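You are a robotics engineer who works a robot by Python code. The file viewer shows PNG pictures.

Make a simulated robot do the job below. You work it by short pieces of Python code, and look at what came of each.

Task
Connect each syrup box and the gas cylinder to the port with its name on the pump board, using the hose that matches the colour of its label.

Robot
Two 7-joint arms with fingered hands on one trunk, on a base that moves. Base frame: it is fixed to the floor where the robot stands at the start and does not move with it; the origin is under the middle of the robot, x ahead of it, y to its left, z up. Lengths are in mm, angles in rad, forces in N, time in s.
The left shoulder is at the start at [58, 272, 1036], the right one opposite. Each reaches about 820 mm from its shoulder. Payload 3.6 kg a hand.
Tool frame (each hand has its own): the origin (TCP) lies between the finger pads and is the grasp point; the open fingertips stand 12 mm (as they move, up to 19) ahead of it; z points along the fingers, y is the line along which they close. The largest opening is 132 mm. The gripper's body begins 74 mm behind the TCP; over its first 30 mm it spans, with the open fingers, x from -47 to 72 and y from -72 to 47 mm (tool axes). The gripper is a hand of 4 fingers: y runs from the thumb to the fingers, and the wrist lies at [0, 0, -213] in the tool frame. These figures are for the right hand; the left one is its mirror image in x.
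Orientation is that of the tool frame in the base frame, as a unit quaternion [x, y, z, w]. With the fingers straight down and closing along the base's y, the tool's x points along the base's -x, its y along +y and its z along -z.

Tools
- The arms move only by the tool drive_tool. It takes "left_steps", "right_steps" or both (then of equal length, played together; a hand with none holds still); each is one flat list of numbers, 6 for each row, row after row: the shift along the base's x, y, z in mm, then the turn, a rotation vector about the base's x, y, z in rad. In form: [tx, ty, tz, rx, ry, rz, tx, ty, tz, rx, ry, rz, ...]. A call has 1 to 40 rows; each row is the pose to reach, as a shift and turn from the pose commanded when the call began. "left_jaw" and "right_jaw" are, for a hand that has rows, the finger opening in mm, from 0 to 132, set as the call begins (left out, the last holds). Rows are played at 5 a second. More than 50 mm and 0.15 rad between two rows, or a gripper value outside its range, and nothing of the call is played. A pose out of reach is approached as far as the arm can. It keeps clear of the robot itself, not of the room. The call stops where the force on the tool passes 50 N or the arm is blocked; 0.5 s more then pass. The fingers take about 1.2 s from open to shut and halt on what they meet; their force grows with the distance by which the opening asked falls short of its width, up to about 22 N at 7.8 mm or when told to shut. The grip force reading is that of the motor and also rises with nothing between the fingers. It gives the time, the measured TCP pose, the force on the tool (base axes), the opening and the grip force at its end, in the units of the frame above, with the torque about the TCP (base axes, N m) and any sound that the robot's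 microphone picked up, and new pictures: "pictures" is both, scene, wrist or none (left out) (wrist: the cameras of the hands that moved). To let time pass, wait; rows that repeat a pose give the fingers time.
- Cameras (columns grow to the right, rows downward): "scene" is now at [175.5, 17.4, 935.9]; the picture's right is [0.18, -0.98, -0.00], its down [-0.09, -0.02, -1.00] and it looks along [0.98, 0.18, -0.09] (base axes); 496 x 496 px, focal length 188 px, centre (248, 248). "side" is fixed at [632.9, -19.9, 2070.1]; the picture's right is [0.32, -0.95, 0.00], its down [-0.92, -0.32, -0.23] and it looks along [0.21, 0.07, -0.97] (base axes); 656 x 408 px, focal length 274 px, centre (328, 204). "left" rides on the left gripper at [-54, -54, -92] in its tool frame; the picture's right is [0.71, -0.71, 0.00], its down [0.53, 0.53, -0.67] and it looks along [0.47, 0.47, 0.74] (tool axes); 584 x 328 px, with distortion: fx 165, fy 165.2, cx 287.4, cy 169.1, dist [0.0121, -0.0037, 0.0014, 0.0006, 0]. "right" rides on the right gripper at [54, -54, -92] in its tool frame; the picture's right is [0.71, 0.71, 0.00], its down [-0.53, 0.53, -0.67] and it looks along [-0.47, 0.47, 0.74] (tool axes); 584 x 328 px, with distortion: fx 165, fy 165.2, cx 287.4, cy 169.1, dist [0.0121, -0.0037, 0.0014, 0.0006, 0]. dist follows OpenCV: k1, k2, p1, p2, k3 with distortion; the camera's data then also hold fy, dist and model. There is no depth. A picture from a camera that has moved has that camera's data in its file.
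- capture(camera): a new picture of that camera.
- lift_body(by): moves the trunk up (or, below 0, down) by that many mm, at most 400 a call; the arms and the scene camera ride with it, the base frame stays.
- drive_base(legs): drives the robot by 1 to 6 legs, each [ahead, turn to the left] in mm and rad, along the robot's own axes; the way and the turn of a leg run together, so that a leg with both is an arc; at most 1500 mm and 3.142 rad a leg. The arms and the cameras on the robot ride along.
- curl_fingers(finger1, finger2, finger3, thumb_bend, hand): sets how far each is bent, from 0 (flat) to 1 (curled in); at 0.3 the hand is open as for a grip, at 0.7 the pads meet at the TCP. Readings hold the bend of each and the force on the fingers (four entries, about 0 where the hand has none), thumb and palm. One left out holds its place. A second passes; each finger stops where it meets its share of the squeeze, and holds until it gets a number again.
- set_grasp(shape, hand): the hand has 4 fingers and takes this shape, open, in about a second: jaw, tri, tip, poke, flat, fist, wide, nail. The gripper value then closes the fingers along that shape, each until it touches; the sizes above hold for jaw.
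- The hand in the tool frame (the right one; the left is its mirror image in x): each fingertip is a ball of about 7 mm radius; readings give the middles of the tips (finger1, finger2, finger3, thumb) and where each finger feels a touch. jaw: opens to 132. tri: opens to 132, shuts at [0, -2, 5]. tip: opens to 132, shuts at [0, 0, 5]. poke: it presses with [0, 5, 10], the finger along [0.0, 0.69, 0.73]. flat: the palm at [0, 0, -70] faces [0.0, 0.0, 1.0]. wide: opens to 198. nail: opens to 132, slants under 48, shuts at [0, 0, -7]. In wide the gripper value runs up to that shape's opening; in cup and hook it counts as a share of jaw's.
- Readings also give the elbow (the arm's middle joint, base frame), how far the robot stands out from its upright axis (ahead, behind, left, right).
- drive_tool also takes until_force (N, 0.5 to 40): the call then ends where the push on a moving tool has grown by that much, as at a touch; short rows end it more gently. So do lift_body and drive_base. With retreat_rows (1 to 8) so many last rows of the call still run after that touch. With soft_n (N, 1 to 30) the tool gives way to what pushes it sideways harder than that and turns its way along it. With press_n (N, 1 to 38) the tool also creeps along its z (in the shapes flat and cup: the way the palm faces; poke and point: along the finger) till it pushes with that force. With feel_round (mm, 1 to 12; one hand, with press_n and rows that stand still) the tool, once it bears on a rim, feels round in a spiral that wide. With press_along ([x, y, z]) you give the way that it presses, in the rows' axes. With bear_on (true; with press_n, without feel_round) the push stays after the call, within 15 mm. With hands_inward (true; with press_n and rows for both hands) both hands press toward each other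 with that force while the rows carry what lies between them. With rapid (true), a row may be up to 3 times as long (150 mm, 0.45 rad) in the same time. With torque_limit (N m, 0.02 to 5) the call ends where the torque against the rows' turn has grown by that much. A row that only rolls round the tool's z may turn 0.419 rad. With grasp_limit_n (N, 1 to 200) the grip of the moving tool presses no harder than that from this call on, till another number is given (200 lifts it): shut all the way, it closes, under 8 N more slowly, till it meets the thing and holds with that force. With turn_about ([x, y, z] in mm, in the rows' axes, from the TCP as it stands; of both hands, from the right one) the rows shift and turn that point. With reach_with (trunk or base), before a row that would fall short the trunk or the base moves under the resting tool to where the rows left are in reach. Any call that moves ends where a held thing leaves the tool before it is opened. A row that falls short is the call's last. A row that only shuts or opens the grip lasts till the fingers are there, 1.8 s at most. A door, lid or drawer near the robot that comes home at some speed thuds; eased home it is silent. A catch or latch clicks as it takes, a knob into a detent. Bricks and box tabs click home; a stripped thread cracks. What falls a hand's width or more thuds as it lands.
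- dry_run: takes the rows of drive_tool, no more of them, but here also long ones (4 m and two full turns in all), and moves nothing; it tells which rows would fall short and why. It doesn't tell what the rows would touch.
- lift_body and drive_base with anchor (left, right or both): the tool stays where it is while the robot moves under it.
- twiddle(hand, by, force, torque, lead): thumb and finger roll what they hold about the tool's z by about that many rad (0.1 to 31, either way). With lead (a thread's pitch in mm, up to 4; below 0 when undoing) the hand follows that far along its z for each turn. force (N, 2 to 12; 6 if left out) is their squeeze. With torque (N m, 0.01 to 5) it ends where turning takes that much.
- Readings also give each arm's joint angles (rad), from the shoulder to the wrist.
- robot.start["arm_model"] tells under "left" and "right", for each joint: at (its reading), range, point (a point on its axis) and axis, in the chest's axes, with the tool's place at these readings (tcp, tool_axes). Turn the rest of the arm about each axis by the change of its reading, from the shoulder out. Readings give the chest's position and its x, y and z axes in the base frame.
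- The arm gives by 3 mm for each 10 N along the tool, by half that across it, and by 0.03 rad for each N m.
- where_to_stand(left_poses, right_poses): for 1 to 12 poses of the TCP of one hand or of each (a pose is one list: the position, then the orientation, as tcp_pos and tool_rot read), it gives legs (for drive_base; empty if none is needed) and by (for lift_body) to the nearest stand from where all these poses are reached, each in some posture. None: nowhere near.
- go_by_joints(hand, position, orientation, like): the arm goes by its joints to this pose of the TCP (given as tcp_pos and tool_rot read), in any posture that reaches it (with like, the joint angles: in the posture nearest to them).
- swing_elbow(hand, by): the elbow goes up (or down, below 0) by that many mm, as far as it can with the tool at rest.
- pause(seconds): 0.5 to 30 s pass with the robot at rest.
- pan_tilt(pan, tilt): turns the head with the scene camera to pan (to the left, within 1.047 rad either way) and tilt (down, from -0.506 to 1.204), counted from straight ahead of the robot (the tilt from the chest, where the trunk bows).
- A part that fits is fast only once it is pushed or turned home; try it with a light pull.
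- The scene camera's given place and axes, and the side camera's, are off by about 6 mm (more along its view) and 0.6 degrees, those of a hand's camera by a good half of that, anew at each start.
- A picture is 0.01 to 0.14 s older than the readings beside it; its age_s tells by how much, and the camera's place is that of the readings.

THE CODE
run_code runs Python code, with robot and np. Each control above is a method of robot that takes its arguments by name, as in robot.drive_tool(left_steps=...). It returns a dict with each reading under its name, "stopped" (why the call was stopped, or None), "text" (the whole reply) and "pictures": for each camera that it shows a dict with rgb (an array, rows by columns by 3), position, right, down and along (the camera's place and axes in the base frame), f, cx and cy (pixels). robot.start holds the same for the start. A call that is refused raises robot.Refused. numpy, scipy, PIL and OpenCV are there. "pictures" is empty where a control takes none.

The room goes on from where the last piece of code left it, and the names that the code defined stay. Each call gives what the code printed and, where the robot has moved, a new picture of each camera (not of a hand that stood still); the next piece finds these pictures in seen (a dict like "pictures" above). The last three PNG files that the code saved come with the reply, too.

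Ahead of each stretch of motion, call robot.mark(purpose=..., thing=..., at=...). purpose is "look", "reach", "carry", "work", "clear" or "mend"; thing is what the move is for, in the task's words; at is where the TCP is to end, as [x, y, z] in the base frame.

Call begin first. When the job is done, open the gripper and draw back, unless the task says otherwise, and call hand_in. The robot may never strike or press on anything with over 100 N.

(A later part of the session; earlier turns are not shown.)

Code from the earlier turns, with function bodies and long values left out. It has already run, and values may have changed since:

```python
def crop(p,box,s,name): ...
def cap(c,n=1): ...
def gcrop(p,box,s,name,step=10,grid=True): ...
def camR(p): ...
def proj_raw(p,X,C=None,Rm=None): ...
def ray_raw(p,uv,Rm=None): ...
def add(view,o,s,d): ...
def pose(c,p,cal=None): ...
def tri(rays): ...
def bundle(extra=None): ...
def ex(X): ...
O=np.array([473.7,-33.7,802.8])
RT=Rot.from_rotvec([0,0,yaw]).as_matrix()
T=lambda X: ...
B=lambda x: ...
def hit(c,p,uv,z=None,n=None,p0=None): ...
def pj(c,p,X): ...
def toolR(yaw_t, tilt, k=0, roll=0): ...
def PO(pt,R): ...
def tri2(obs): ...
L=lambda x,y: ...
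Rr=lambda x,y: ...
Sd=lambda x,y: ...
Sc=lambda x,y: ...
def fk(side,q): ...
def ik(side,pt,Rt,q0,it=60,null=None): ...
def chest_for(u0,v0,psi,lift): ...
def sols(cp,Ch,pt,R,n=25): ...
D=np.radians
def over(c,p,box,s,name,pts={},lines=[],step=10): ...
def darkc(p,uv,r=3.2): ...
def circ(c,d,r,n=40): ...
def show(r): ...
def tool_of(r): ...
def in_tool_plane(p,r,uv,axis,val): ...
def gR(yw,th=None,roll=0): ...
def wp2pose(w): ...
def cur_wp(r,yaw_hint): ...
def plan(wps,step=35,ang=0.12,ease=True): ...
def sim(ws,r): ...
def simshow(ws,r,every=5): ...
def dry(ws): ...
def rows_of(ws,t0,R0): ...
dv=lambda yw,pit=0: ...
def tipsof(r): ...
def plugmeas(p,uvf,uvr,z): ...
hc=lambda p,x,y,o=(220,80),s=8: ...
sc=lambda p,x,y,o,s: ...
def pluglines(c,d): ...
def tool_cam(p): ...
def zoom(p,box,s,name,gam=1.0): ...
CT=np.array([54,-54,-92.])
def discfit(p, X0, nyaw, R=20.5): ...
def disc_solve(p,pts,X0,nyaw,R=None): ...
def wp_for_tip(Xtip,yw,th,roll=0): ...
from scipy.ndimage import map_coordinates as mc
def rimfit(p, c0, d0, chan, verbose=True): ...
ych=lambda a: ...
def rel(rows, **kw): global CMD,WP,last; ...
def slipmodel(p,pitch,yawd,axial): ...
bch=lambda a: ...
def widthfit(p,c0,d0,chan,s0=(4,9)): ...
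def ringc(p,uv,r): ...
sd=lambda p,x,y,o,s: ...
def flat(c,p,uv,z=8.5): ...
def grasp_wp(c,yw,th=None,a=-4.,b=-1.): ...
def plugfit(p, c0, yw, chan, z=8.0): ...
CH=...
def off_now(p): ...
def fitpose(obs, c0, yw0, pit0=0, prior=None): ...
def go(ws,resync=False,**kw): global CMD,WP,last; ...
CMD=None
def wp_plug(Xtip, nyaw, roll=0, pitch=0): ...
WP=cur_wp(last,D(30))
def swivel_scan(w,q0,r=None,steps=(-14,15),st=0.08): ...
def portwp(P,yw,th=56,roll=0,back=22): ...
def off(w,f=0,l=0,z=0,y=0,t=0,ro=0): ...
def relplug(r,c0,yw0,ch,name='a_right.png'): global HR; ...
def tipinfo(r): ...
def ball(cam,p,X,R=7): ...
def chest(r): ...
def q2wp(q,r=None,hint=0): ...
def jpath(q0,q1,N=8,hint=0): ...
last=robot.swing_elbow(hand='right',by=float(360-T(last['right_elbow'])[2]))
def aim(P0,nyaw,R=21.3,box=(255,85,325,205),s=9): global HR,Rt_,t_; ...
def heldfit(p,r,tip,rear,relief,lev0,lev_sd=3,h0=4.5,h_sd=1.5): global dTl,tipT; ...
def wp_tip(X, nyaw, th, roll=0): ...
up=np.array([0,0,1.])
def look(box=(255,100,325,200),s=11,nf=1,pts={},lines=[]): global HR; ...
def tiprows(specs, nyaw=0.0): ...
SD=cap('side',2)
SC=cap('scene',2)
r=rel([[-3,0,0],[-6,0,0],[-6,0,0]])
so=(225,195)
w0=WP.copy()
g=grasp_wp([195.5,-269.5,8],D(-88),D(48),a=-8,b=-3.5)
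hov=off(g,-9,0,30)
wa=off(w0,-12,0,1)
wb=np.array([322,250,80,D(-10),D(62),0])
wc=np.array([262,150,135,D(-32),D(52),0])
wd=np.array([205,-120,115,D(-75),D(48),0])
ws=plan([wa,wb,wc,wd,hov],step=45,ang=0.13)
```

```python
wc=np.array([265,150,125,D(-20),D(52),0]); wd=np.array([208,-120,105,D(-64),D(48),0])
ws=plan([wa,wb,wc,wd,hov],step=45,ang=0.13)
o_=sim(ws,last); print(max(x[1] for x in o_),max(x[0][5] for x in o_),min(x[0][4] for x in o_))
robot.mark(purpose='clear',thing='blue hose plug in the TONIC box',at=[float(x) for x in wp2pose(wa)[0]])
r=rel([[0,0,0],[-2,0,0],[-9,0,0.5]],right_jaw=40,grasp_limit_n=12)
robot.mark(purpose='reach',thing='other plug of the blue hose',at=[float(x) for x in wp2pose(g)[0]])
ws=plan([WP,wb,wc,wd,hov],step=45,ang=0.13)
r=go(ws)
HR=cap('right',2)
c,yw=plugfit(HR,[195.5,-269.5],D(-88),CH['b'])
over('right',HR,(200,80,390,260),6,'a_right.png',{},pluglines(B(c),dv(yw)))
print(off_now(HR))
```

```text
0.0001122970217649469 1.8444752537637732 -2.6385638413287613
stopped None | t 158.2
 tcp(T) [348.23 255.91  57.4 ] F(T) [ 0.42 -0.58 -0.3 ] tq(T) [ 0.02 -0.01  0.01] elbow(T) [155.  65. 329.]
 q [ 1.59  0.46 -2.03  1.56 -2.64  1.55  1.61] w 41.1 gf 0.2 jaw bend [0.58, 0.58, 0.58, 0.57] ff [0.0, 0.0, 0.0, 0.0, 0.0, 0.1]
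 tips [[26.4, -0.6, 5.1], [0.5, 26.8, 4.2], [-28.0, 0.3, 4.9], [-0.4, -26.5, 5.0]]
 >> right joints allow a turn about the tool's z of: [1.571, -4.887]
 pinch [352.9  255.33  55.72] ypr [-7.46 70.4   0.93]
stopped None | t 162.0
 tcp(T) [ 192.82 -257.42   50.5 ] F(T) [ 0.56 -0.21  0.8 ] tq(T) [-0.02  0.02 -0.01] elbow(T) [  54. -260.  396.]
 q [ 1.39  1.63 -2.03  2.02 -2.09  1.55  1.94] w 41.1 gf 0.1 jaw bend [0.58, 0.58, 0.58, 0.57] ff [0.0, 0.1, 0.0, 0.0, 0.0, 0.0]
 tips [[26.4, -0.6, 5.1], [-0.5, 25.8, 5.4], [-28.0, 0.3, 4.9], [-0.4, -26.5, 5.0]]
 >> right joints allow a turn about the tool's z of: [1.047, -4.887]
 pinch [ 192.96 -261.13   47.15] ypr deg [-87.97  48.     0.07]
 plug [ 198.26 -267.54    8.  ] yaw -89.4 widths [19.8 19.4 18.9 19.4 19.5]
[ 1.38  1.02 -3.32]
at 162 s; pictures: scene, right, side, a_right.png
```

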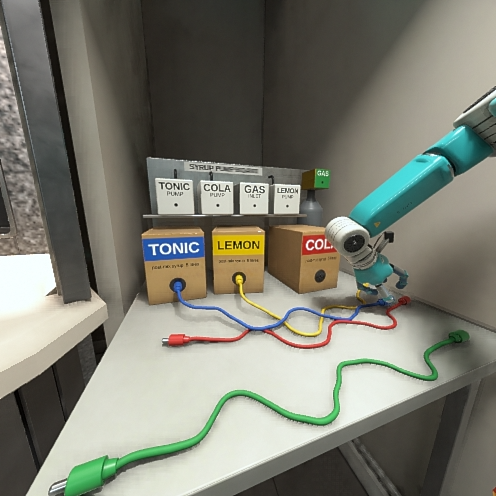

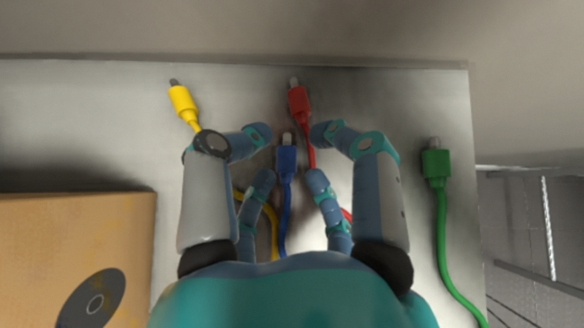

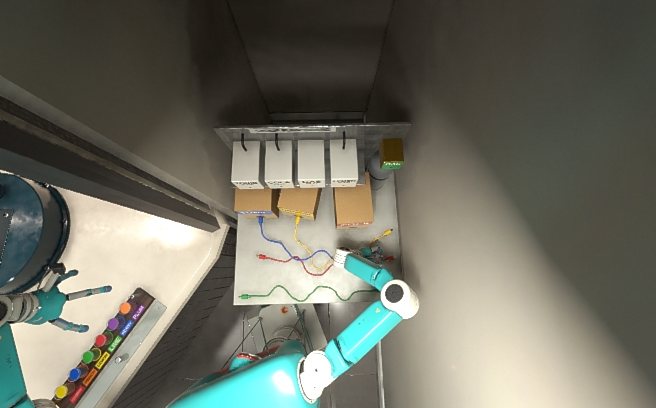

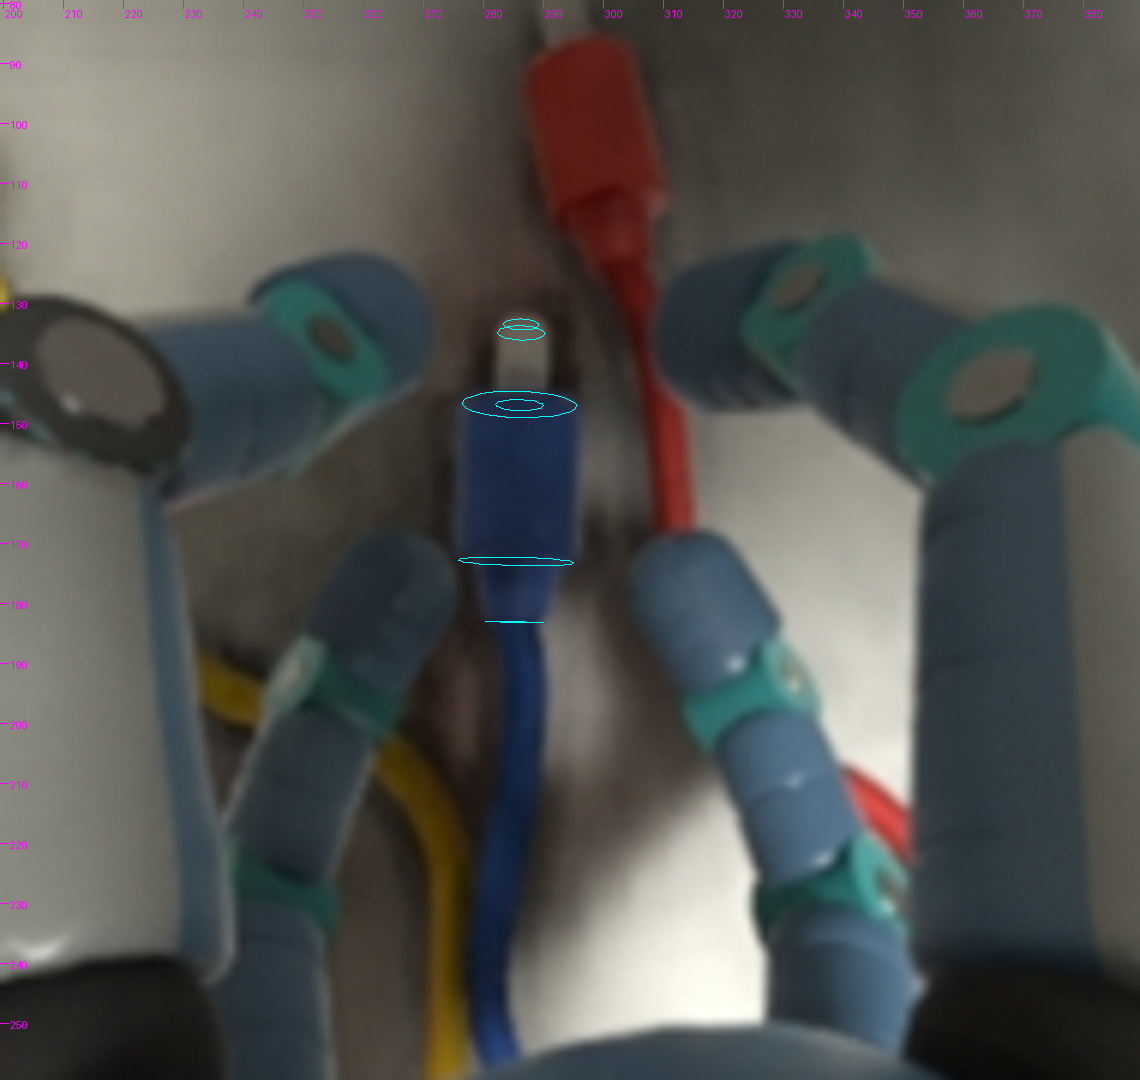

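```python
dd=np.array([np.cos(yw),np.sin(yw),0]); ll=np.array([-dd[1],dd[0],0])
for nm,pts in dict(red=[(305,127),(310.5,150),(312,166),(341,210),(350,219)],yel=[(234,192),(243,197),(264,205),(272,219),(274,240)],blue=[(287,190),(286,215),(282,240)]).items():
    print(nm,[(round((flat('right',HR,p,z=2)-c)@dd),round((flat('right',HR,p,z=2)-c)@ll)) for p in pts])
# joints of the lower fingers from the picture (assume their depth from the known radial plane)
t_,Rt_=tool_cam(HR)
for nm,p,nn in (('f2 dist',(322,195),[1,0,0]),('f2 mid',(338,228),[1,0,0]),('f3 dist',(254,194),[0,1,0]),('f3 mid',(247,228),[0,1,0])):
    X=hit('right',HR,p,n=Rt_@np.array(nn,float),p0=t_); print(nm,Rt_.T@(X-t_))
```

```text
red [(37, -19), (13, -25), (-4, -27), (-48, -56), (-57, -65)]
yel [(-33, 53), (-38, 43), (-45, 22), (-59, 13), (-79, 11)]
blue [(-30, -1), (-55, -1), (-79, 3)]
f2 dist [  0.    33.9  -11.32]
f2 mid [ -0.    46.88 -33.8 ]
f3 dist [-44.27  -0.    -4.24]
f3 mid [-44.85   0.   -34.55]
at 162 s; pictures: none, as the robot has not moved
```

```python
cc=c+off_now(HR)*np.array([1,1,0])
g=grasp_wp(cc,yw,D(48),a=-6.5,b=-3.5); print(g)
r=go(plan([WP,off(g,0,1,15)],step=10,ease=False))
r=go([off(g,0,l_,z) for l_,z in ((2,11),(4,8.5),(5.5,6.5),(6,5),(6,3.5),(6,2),(6,1),(6,0),(6,-1))],until_force=2.5)
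c2,yw2=relplug(r,c+4*ll,yw,'b')
```

```text
[ 199.68 -269.85   15.42   -1.56    0.84    0.  ]
stopped None | t 162.8
 tcp(T) [ 199.42 -268.09   34.8 ] F(T) [ 0.41  0.81 -0.1 ] tq(T) [-0.03  0.04  0.  ] elbow(T) [  62. -253.  389.]
 q [ 1.35  1.59 -2.03  1.95 -2.09  1.51  1.95] w 41.1 gf 0.1 jaw bend [0.58, 0.58, 0.58, 0.57] ff [0.0, 0.0, 0.0, 0.0, 0.1, 0.1]
 tips [[26.4, -0.6, 5.1], [-0.5, 25.8, 5.4], [-28.0, 0.3, 4.9], [-0.4, -26.5, 5.0]]
 >> right joints allow a turn about the tool's z of: [1.047, -5.061]
 pinch [ 199.47 -271.81   31.46] ypr deg [-89.19  48.01  -0.02]
stopped stopped in row 8 (right hand): the force on the tool changed by as much as was asked; the commanded pose now lies on the row's line, as far along as the tool got | t 164.9
 tcp(T) [ 205.29 -265.79   21.1 ] F(T) [ 0.45 -0.81  1.5 ] tq(T) [0.04 0.01 0.  ] elbow(T) [  70. -251.  381.]
 q [ 1.32  1.56 -2.02  1.91 -2.09  1.48  1.96] w 41.1 gf 0.0 jaw bend [0.58, 0.58, 0.58, 0.57] ff [0.0, 0.0, 0.0, 0.0, 0.0, 0.0]
 tips [[26.4, -0.6, 5.1], [-0.5, 25.8, 5.4], [-26.3, -0.4, 4.6], [-0.4, -26.5, 5.0]]
 >> right joints allow a turn about the tool's z of: [1.047, -5.061]
 >> stopped in row 8 (right hand): the force on the tool changed by as much as was asked; the commanded pose now lies on the row's line, as far along as the tool got
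 pinch [ 205.34 -269.51   17.76] ypr deg [-89.19  48.01  -0.02]
 plug [ 203.52 -265.99    8.  ] yaw -85.6 widths [18.8 19.2 19.1 19.1 19.7]
tips rel plug [[ 16.98 -18.68  32.84]
 [ -7.98 -16.74   4.67]
 [ -6.    19.98   5.36]
 [ 18.89  18.54  32.39]]
at 165 s; pictures: scene, right, side, a_right.png
```

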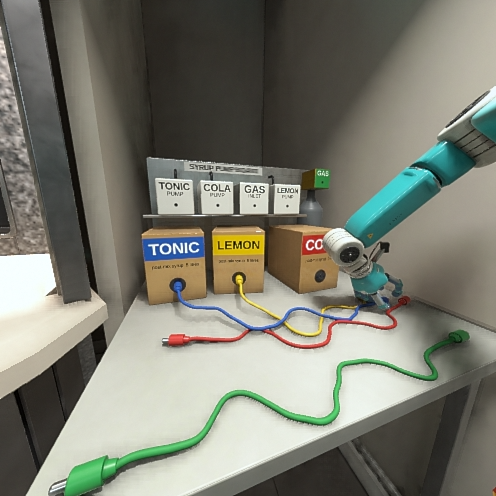

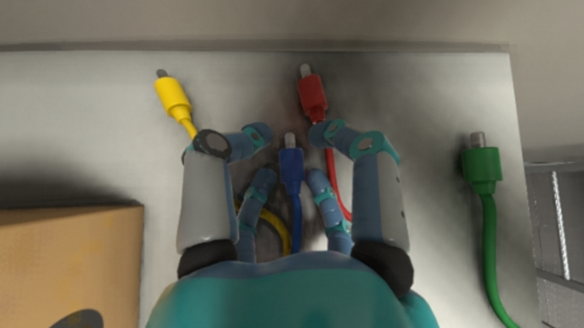

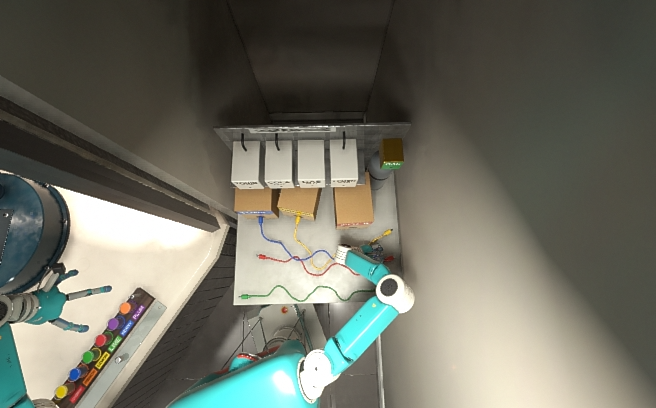

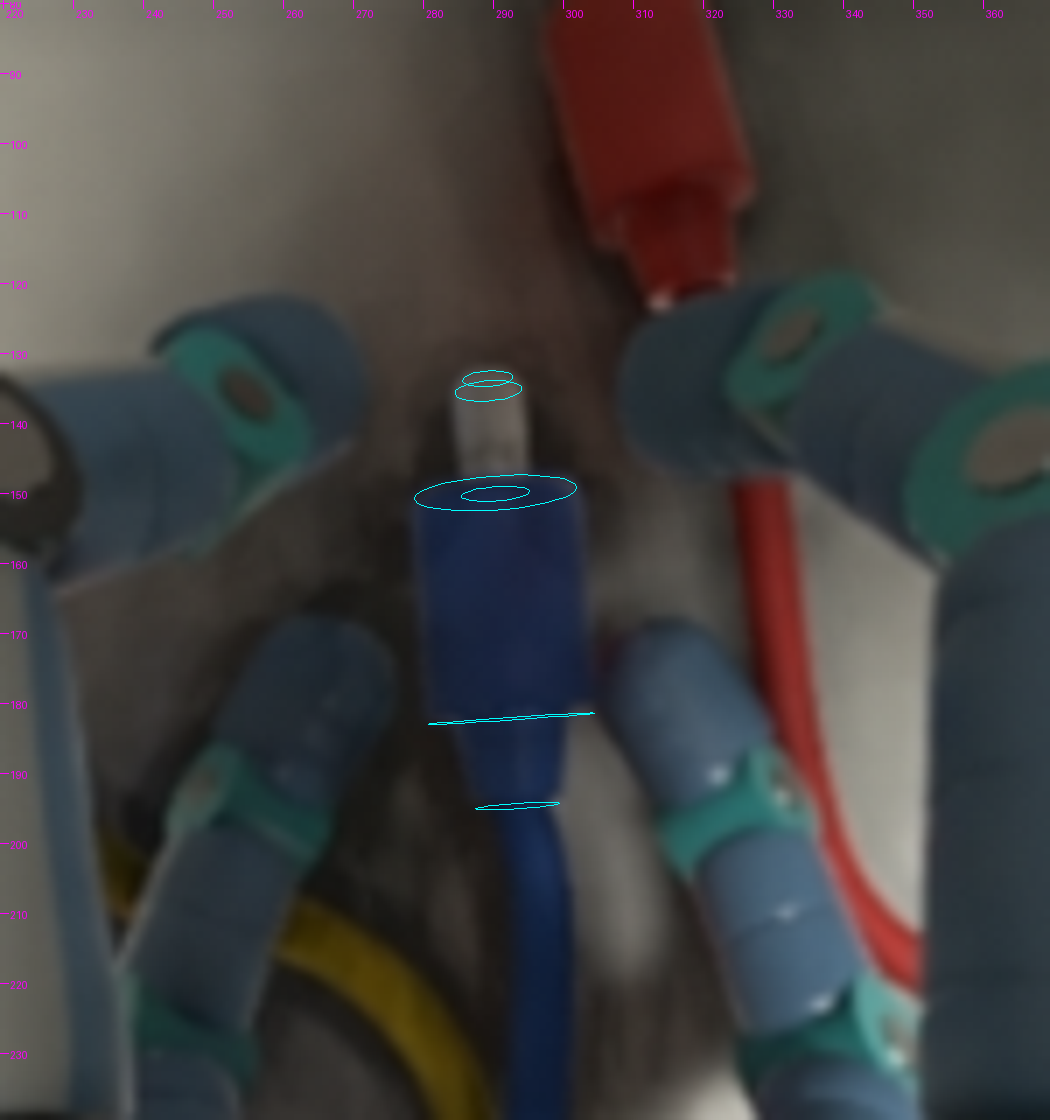

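```python
w0=WP.copy()
r=go([off(w0,0,-0.5,-1,2),off(w0,0,-1,-3,3)])
```

```text
stopped None | t 165.8
 tcp(T) [ 203.67 -265.83   20.4 ] F(T) [ 2.6  -0.75  6.1 ] tq(T) [ 0.11 -0.11 -0.06] elbow(T) [  67. -250.  381.]
 q [ 1.32  1.57 -2.03  1.93 -2.13  1.47  1.94] w 40.6 gf 0.1 jaw bend [0.58, 0.59, 0.59, 0.57] ff [0.0, 2.0, 2.9, 0.0, 0.0, 0.1]
 tips [[26.4, -0.6, 5.1], [0.5, 25.2, 4.7], [-25.9, 0.8, 4.8], [-0.4, -26.5, 5.0]]
 >> right_touch: [-, [-4.4, 30.2, 8.9], [-29.3, 4.0, 9.0], -]
 >> right joints allow a turn about the tool's z of: [1.047, -5.061]
 pinch [ 203.88 -269.52   17.03] ypr deg [-86.73  47.67  -0.04]
at 166 s; pictures: scene, side
```

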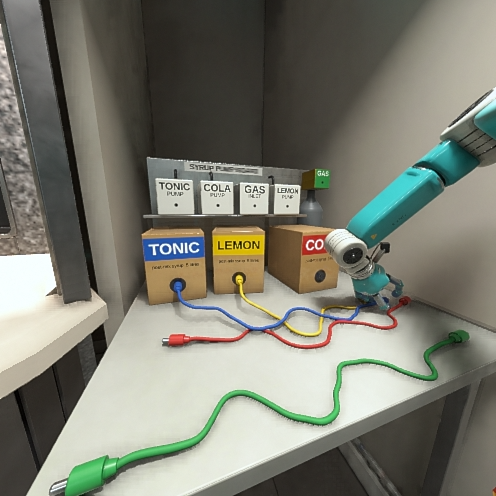

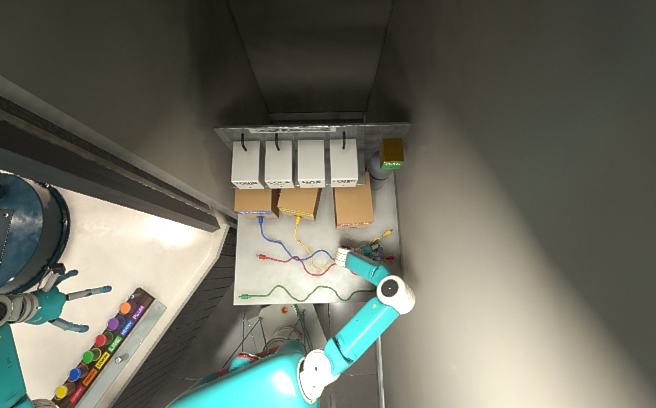

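```python
PH=np.array([459.1,247.9,258.5])
def tipT_of(level,h=4.5,a=-6.0):
    a_=D(level); d2=np.array([np.cos(a_),np.sin(a_)]); u2=np.array([np.sin(a_),-np.cos(a_)])
    p=np.array([-13.8,4.0])+h*u2+(27.25-a)*d2
    return np.array([p[0]/np.sqrt(2),-p[0]/np.sqrt(2),p[1]]),np.array([d2[0]/np.sqrt(2),-d2[0]/np.sqrt(2),d2[1]])
print(tipT_of(64),tipT_of(72))
tipT,dTl=tipT_of(64); OFF=np.zeros(3)
wpre=wp_tip(B(PH+[-14,0,3]),0,D(64)); print(wpre)
wg=off(w0,0,-1,-4,3)
way=[off(wg,0,0,12),np.array([207,-262,70,D(-84),D(50),0]),np.array([230,-165,200,D(-58),D(55),0]),np.array([295,30,285,D(-22),D(61),0]),np.array([372,205,282,D(-3),D(64),0]),wpre]
ws=plan(way,step=40,ang=0.12)
o_=simshow(ws,last,2)
```

```text
(array([ 3.41, -3.41, 31.91]), array([ 0.31, -0.31,  0.9 ])) (array([ 0.53, -0.53, 34.23]), array([ 0.22, -0.22,  0.95]))
[418.8  247.9  268.96   0.     1.12   0.  ]
0 [ 205. -268.   41.] [ 1.37  1.61 -2.02  1.98 -2.13  1.53  1.91] err0.000 elbow [  58. -258.  390.] wrist [ 193. -105.  185.]
2 [ 212. -244.  113.] [ 1.52  1.7  -1.98  2.14 -2.16  1.71  1.79] err0.000 elbow [  38. -268.  414.] wrist [178. -76. 248.]
4 [ 222. -198.  171.] [ 1.65  1.73 -1.92  2.31 -2.2   1.82  1.65] err0.000 elbow [  32. -268.  428.] wrist [151. -37. 300.]
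6 [ 236. -143.  216.] [ 1.75  1.68 -1.85  2.4  -2.21  1.88  1.52] err0.000 elbow [  42. -256.  440.] wrist [128.   1. 338.]
8 [256. -80. 254.] [ 1.84  1.59 -1.79  2.42 -2.21  1.88  1.4 ] err0.000 elbow [  62. -232.  454.] wrist [115.  39. 369.]
10 [280. -12. 280.] [ 1.89  1.46 -1.74  2.38 -2.22  1.82  1.3 ] err0.000 elbow [  84. -200.  466.] wrist [113.  78. 389.]
12 [306.  60. 285.] [ 1.89  1.3  -1.72  2.28 -2.28  1.73  1.24] err0.000 elbow [ 110. -158.  470.] wrist [124. 120. 388.]
14 [333. 132. 284.] [ 1.88  1.14 -1.71  2.13 -2.35  1.62  1.18] err0.000 elbow [ 131. -111.  467.] wrist [142. 165. 383.]
16 [369. 200. 282.] [ 1.86  0.98 -1.7   1.91 -2.39  1.49  1.1 ] err0.000 elbow [146. -65. 459.] wrist [173. 212. 378.]
18 [411. 242. 271.] [ 1.82  0.86 -1.7   1.67 -2.41  1.34  1.01] err0.000 elbow [155. -29. 443.] wrist [216. 243. 367.]
19 [419. 248. 269.] [ 1.81  0.84 -1.7   1.63 -2.41  1.32  1.  ] err0.000 elbow [156. -23. 440.] wrist [223. 248. 365.]
at 166 s; pictures: none, as the robot has not moved
```

```python
r=go([wg]*4,right_jaw=0,grasp_limit_n=12); tipinfo(r)
tp=np.array(r['right_fingertips']); ld=np.linalg.norm(tp[1]-tp[2]); ff=r['right_finger forces']
assert 26.5<ld<32 and ff[1]>2 and ff[2]>2
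robot.mark(purpose='carry',thing='blue hose plug to the TONIC pump port',at=[float(x) for x in wp2pose(wpre)[0]])
ws=[wg,off(wg,0,0,1),off(wg,0,0,4),off(wg,0,0,12)]+list(plan(way,step=36,ang=0.11))
r=go(ws); tipinfo(r)
look(box=(245,70,335,210),s=8)
```

```text
stopped None | t 167.1
 tcp(T) [ 203.81 -266.31   19.1 ] F(T) [0.13 0.06 5.2 ] tq(T) [ 0.14 -0.11  0.01] elbow(T) [  65. -253.  379.]
 q [ 1.32  1.57 -2.03  1.93 -2.13  1.46  1.94] w 17.4 gf 0.2 jaw bend [0.66, 0.61, 0.61, 0.67] ff [0.0, 1.9, 1.2, 0.0, 0.1, 0.0]
 tips [[12.7, 0.1, 5.9], [0.3, 21.6, 4.8], [-22.3, -0.6, 5.1], [0.3, -10.6, 4.6]]
 >> right_mean force: [0.64, 1.38, 5.2]
 >> right_touch: [-, [-3.5, 23.8, 8.1], [-21.0, 4.5, 6.5], -]
 >> right joints allow a turn about the tool's z of: [1.047, -5.061]
 pinch [ 204.03 -269.99   15.72] ypr deg [-86.56  47.52  -0.13]
 tips x',y',z [[8.9, 9.1, 5.9], [-15.1, 15.5, 4.8], [-15.3, -16.2, 5.1], [7.7, -7.3, 4.6]] lower dist 31.7
Traceback (most recent call last):
  File "code114", line 3, in <module>
    assert 26.5<ld<32 and ff[1]>2 and ff[2]>2
           ^^^^^^^^^^^^^^^^^^^^^^^^^^^^^^^^^^
AssertionError
at 167 s; pictures: scene, right, side
```

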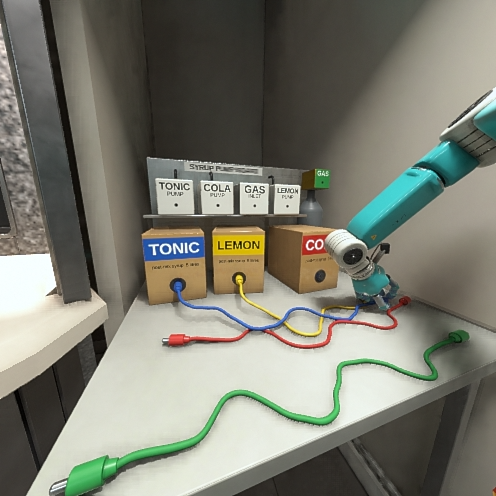

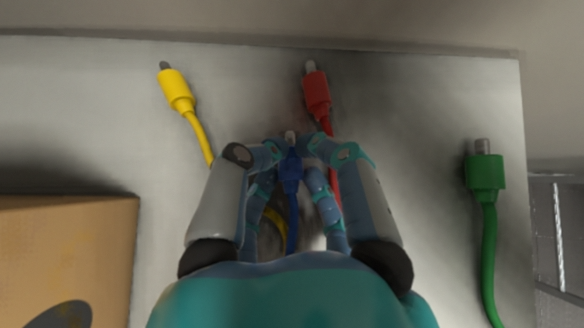

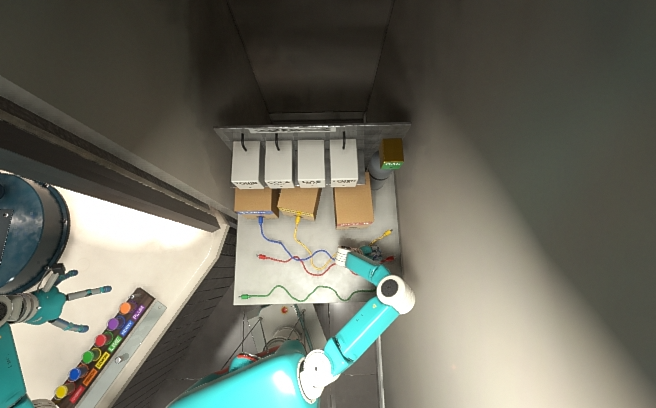

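```python
robot.mark(purpose='carry',thing='blue hose plug to the TONIC pump port',at=[float(x) for x in wp2pose(wpre)[0]])
r=go([wg,wg,off(wg,0,0,1),off(wg,0,0,4),off(wg,0,0,12)]); tipinfo(r)
tp=np.array(r['right_fingertips']); ld=np.linalg.norm(tp[1]-tp[2]); ff=r['right_finger forces']
assert 25.5<ld<32 and ff[1]>5 and ff[2]>5
r=go(plan(way,step=36,ang=0.11)); tipinfo(r)
look(box=(245,70,335,210),s=8)
```

```text
stopped None | t 168.6
 tcp(T) [ 204.34 -265.76   29.6 ] F(T) [-0.74 -0.26  0.8 ] tq(T) [-0.01  0.    0.  ] elbow(T) [  59. -257.  383.]
 q [ 1.33  1.59 -2.02  1.95 -2.12  1.49  1.92] w 11.7 gf 8.1 jaw bend [0.7, 0.62, 0.63, 0.69] ff [0.0, 6.8, 6.9, 0.0, 0.0, 0.1]
 tips [[6.9, -0.3, 3.9], [0.1, 21.1, 3.4], [-18.5, 0.7, 4.4], [0.8, -6.2, 4.1]]
 >> right_touch: [-, [-2.0, 17.7, 3.7], [-15.8, 2.8, 4.4], -]
 >> right joints allow a turn about the tool's z of: [1.047, -4.887]
 pinch [ 204.54 -269.46   26.24] ypr deg [-86.58  47.8   -0.33]
 tips x',y',z [[5.1, 4.7, 3.9], [-14.8, 15.0, 3.4], [-13.6, -12.6, 4.4], [4.9, -3.8, 4.1]] lower dist 27.6
stopped None | t 174.0
 tcp(T) [413.8  247.19 271.1 ] F(T) [-0.05 -0.41 -0.8 ] tq(T) [-0.06 -0.01  0.  ] elbow(T) [154. -23. 442.]
 q [ 1.82  0.84 -1.7   1.63 -2.4   1.33  0.99] w 11.0 gf 8.0 jaw bend [0.71, 0.62, 0.63, 0.71] ff [0.1, 8.9, 8.2, 0.0, 0.1, 0.0]
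 tips [[6.9, -0.3, 3.9], [0.1, 21.1, 3.4], [-18.6, 0.0, 4.7], [-0.2, -5.6, 4.0]]
 >> right_touch: [-, [-3.6, 18.9, 4.2], [-15.6, 2.4, 5.0], -]
 >> right joints allow a turn about the tool's z of: [2.443, -4.363]
 pinch [418.28 247.17 268.88] ypr deg [-0.35 63.59  0.09]
 tips x',y',z [[5.1, 4.7, 3.9], [-14.8, 15.0, 3.4], [-13.2, -13.2, 4.7], [3.8, -4.1, 4.0]] lower dist 28.2
at 175 s; pictures: scene, right, side, a_right.png
```

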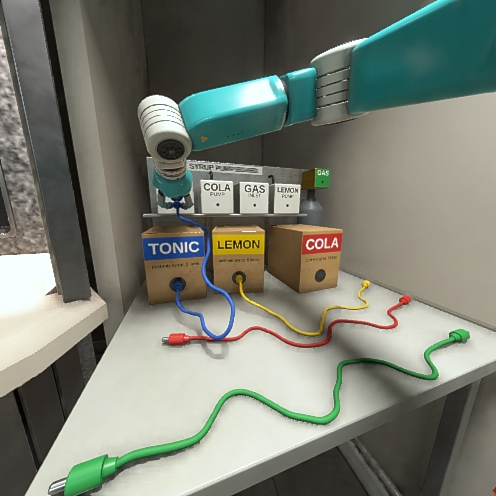

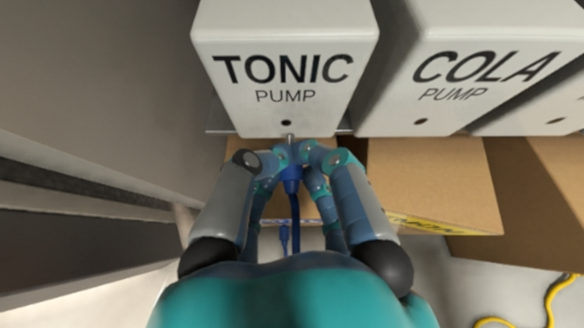

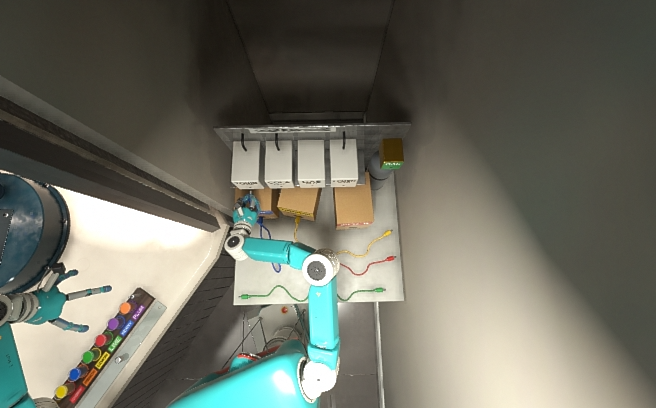

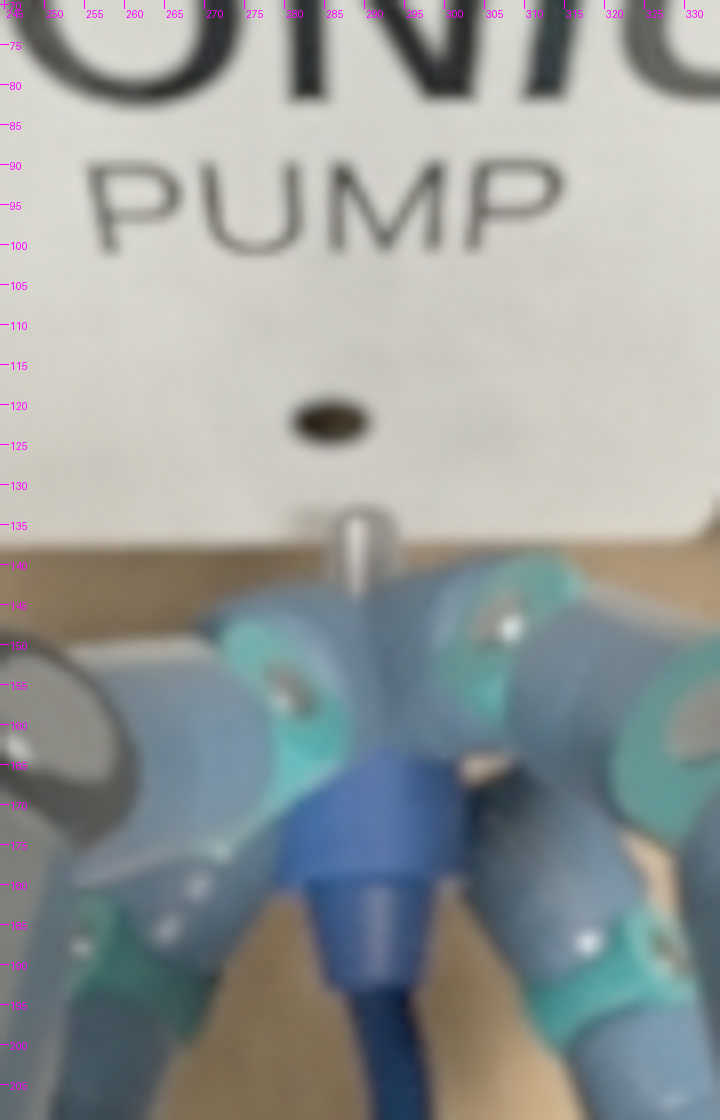

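```python
uvh,dia=darkc(HR,(285.9,122.2),6.5); print(uvh,dia)
print('by z',T(hit('right',HR,uvh,z=O[2]+258.4)),'by plane',T(hit('right',HR,uvh,n=dv(0),p0=B([459.8,0,0]))))
c1,d1=heldfit(HR,r,(290.0,134.7),(291.2,180.4),(291.2,193.2),56,lev_sd=2,h0=0,h_sd=1.5)
print('off',off_now(HR))
def edgefit(p,P0,half=48.5,top=70,bot=27,nyaw=0.):
    # fit the face's left, right and bottom edges and the hole; returns the hole's place
    g=p['rgb'].astype(float).mean(2); X=np.array(P0,float); l_=dv(nyaw+np.pi/2); up=np.array([0,0,1.])
    E=[]
    for side,pts,dirv in (('L',[X+l_*half+up*z for z in np.linspace(-15,55,8)],l_),('R',[X-l_*half+up*z for z in np.linspace(-15,55,8)],-l_),('B',[X+l_*y-up*bot for y in (-40,-32,-24,24,32,40)],-up)):
        for Pt in pts:
            ss=np.linspace(-6,6,121); uv=pj('right',p,Pt+np.outer(ss,dirv)); v=mc(g,[uv[:,1]-.5,uv[:,0]-.5],order=1); gr=-np.gradient(v); i=np.argmax(gr)
            w=np.clip(gr-gr[i]*.4,0,None); w[:max(i-20,0)]=0; w[i+20:]=0; E.append((side,(w*ss).sum()/w.sum()))
    for s_ in 'LRB': print(s_,np.array([e for k,e in E if k==s_]).round(1))
H0=hit('right',HR,uvh,n=dv(0),p0=B([459.8,0,0])); edgefit(HR,H0)
l_=dv(np.pi/2)
sq=[H0+l_*48.5+up*70,H0-l_*48.5+up*70,H0-l_*48.5-up*27,H0+l_*48.5-up*27,H0+l_*48.5+up*70]
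q2=dict(HR); q2['rgb']=(255*(HR['rgb']/255.)**0.7).astype(np.uint8)
over('right',q2,(180,10,400,210),5,'a_right.png',{'h':H0},pluglines(c1,d1)+[sq])
over('right',q2,(255,110,325,200),12,'a_right2.png',{'h':H0},pluglines(c1,d1))
```

```text
[286.32 122.82] 7.70036866187099
by z [457.74 249.71 258.4 ] by plane [459.8  249.73 255.67]
 centre [416.78 246.28 257.43] yaw 0.6 pitch 6.5 sd [0.5  0.23 1.12 0.59 1.47] res [ 0.  -0.3 -0.3  0.4  0.3 -0.1 -0.4  0.5]
 tipT [ 2.2  -3.23 32.65] level 57.08015203823178 pinch a -6.474182096530724 tip(T) [443.85 246.54 260.52]
off [ 1.41  1.92 -0.44]
L [0.6 1.2 1.  1.  0.9 1.2 1.1 1.1]
R [0.9 1.3 1.2 1.3 1.3 1.3 1.3 1.3]
B [-0.3 -0.4 -1.2 -1.6 -1.5 -1. ]
at 175 s; pictures: a_right.png, a_right2.png
```

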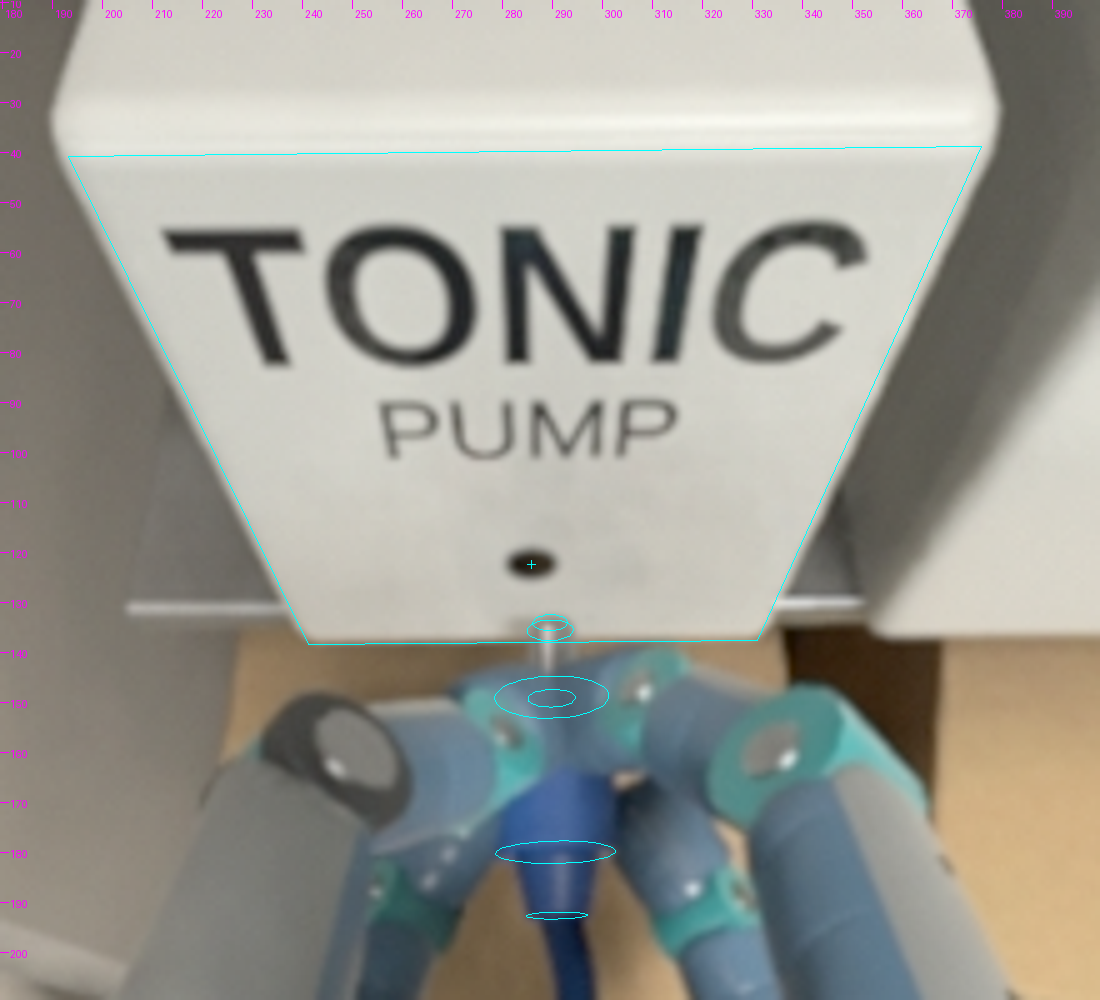

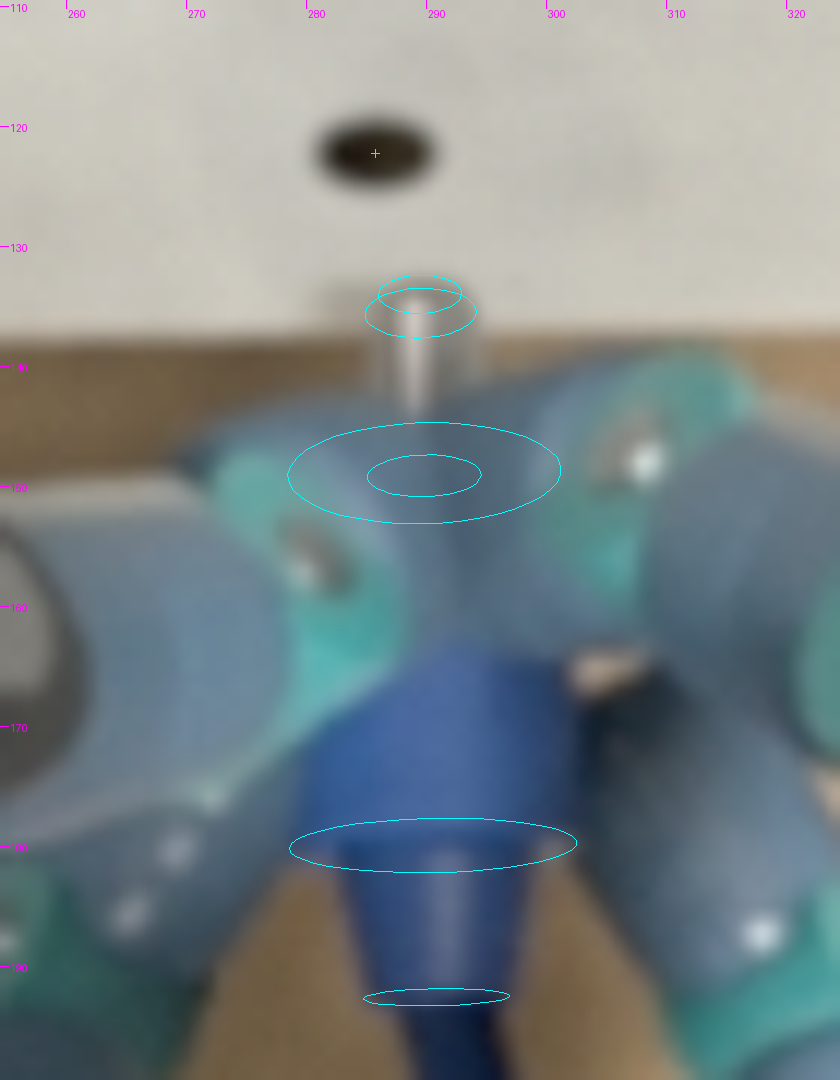

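```python
c1,d1=heldfit(HR,r,(290.3,135.1),(291.5,180.8),(291.5,193.6),56,lev_sd=2,h0=0,h_sd=1.5)
HOLE=hit('right',HR,uvh,n=dv(0),p0=B([459.3,0,0])); n=dv(0); OFF=CMD[0]-tool_cam(HR)[0]; print(T(HOLE))
def approach(HOLE,nyaw,th,roll=0,bias=0.7,s0=5,s1=-3):
    nn=dv(nyaw); wA=wp_tip(HOLE,nyaw,th,roll); R=gR(*wA[3:]); ray=R.apply(tipT-CT); ray/=ray@nn
    upv=nn-ray; upv/=np.linalg.norm(upv); print('ray',ray@RT)
    return [wp_tip(HOLE+upv*bias-ray*s_,nyaw,th,roll) for s_ in np.arange(s0,s1-0.1,-1.0)]
wa_=approach(HOLE,D(0),D(58))
robot.mark(purpose='work',thing='blue hose plug into the TONIC pump port',at=[float(x) for x in wp2pose(wp_tip(HOLE+n*14,0,D(58)))[0]])
r=go(plan([WP,wa_[0]],step=6,ang=0.05,ease=False))
r=go(wa_[1:],until_force=2.5); tipinfo(r)
look(box=(270,120,310,150),s=25)
print([w[:3].round(1) for w in wa_])
```

```text
centre [416.47 246.03 257.33] yaw 0.5 pitch 6.4 sd [0.49 0.23 1.13 0.59 1.48] res [ 0.  -0.4 -0.3  0.4  0.3 -0.1 -0.4  0.6]
 tipT [ 2.2  -2.87 32.43] level 57.15810903222268 pinch a -6.150421844080545 tip(T) [443.54 246.28 260.39]
[459.3  249.73 256.33]
ray [ 1.   -0.01 -1.91]
stopped None | t 177.5
 tcp(T) [425.58 251.03 280.5 ] F(T) [ 0.22  0.02 -0.5 ] tq(T) [-0.02  0.02  0.02] elbow(T) [157. -18. 444.]
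 q [ 1.84  0.82 -1.65  1.51 -2.24  1.29  0.85] w 10.9 gf 8.2 jaw bend [0.71, 0.62, 0.63, 0.71] ff [0.1, 9.1, 9.1, 0.1, 0.0, 0.0]
 tips [[6.9, -0.3, 3.9], [0.1, 21.1, 3.4], [-18.6, 0.0, 4.7], [-0.2, -5.6, 4.0]]
 >> right_touch: [-, [-2.6, 18.0, 4.3], [-15.3, 2.6, 4.5], -]
 >> right joints allow a turn about the tool's z of: [2.618, -4.189]
 pinch [429.8  250.93 277.82] ypr deg [-1.3  57.54 -0.06]
stopped stopped in row 5 (right hand): the force on the tool changed by as much as was asked; the commanded pose now lies on the row's line, as far along as the tool got | t 179.6
 tcp(T) [428.43 250.93 274.3 ] F(T) [-0.4  -0.49 -1.7 ] tq(T) [-0.01 -0.01  0.03] elbow(T) [155. -13. 440.]
 q [ 1.82  0.81 -1.66  1.49 -2.26  1.28  0.85] w 11.6 gf 10.1 jaw bend [0.71, 0.62, 0.63, 0.69] ff [0.0, 10.6, 10.2, 0.0, 0.0, 0.0]
 tips [[5.7, -0.4, 3.9], [0.1, 21.1, 3.4], [-18.6, 0.0, 4.7], [-0.2, -5.6, 4.0]]
 >> right_touch: [-, [-3.2, 17.8, 4.4], [-15.4, 2.3, 5.4], -]
 >> right joints allow a turn about the tool's z of: [2.618, -4.189]
 >> stopped in row 5 (right hand): the force on the tool changed by as much as was asked; the commanded pose now lies on the row's line, as far along as the tool got
 pinch [432.64 250.83 271.62] ypr deg [-1.3  57.54 -0.06]
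 tips x',y',z [[4.3, 3.7, 3.9], [-14.8, 15.0, 3.4], [-13.2, -13.2, 4.7], [3.8, -4.1, 4.0]] lower dist 28.2
[array([430.5, 251.6, 277.6]), array([431.5, 251.6, 275.7]), array([432.5, 251.6, 273.8]), array([433.5, 251.6, 271.9]), array([434.5, 251.6, 270. ]), array([435.5, 251.6, 268.1]), array([436.5, 251.6, 266.2]), array([437.5, 251.5, 264.3]), array([438.5, 251.5, 262.4])]
at 181 s; pictures: scene, right, side, a_right.png
```

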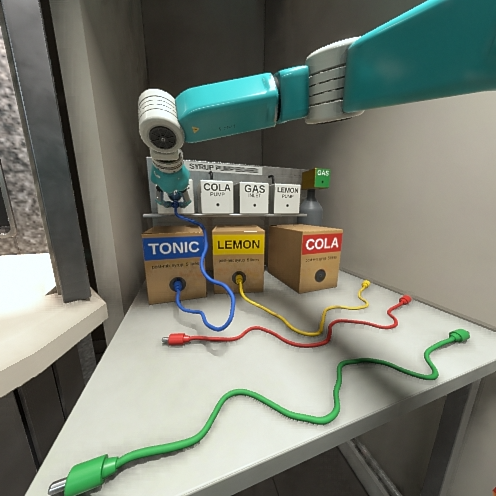

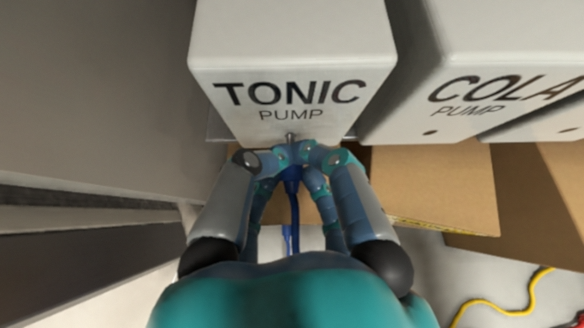

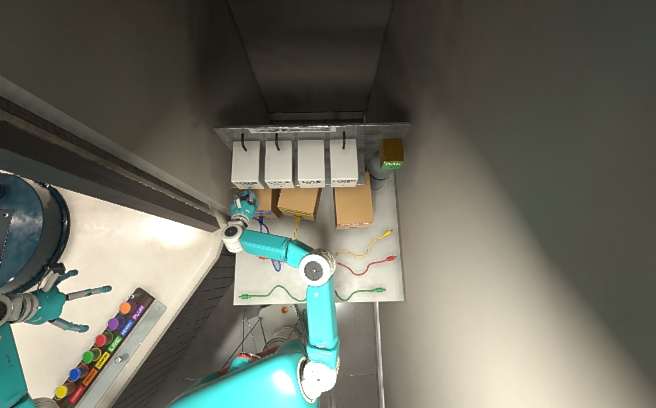

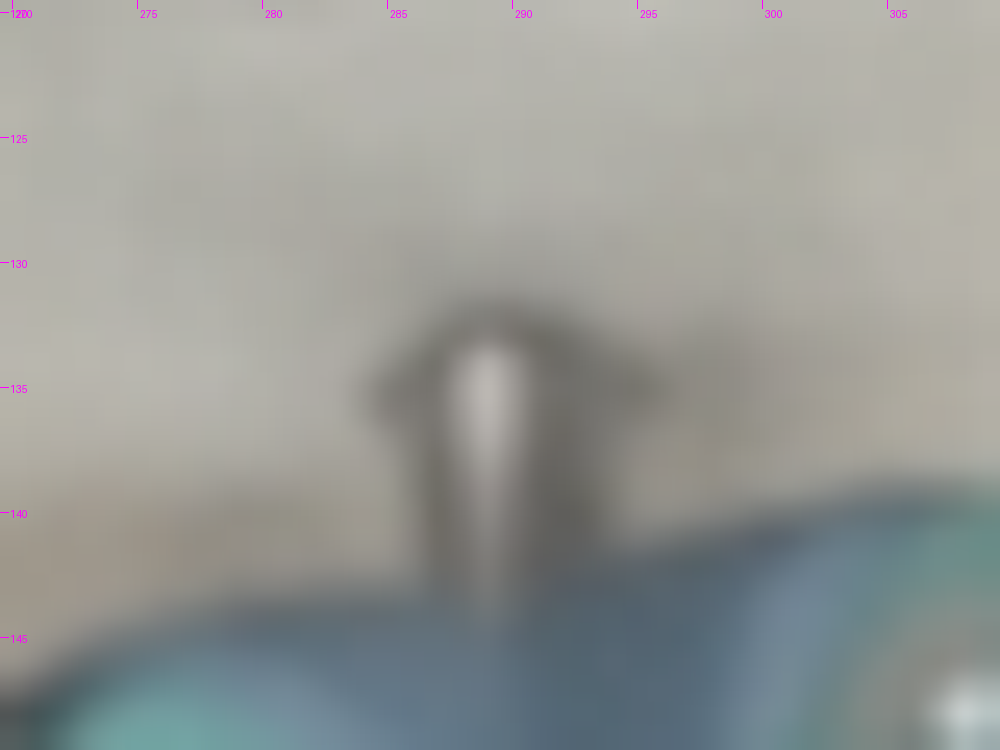

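```python
r=rel([[0,0,-z] for z in (0.5,1.2,1.9,2.6,3.3,3.8,3.8,3.8)],press_n=3,press_along=[float(v) for v in n]); tipinfo(r)
look(box=(260,115,320,200),s=12)
```

```text
stopped None | t 182.8
 tcp(T) [430.9  252.14 269.2 ] F(T) [-3.03 -0.69 -1.  ] tq(T) [0.03 0.01 0.03] elbow(T) [159. -15. 438.]
 q [ 1.81  0.81 -1.66  1.48 -2.26  1.27  0.85] w 11.6 gf 10.1 jaw bend [0.7, 0.62, 0.64, 0.71] ff [0.0, 9.3, 7.9, 0.0, 0.0, 0.0]
 tips [[7.5, -0.8, 4.1], [0.1, 21.1, 3.4], [-18.7, -0.2, 4.2], [0.2, -4.3, 4.1]]
 >> right_mean force: [-1.26, -0.66, -0.36]
 >> right_touch: [-, [-2.7, 18.4, 3.7], [-15.7, 4.3, 5.8], -]
 >> right joints allow a turn about the tool's z of: [2.618, -4.189]
 pinch [435.12 252.04 266.52] ypr [-1.3  57.54 -0.06]
 tips x',y',z [[5.9, 4.7, 4.1], [-14.8, 15.0, 3.4], [-13.1, -13.4, 4.2], [3.2, -2.9, 4.1]] lower dist 28.4
at 183 s; pictures: scene, right, side, a_right.png
```

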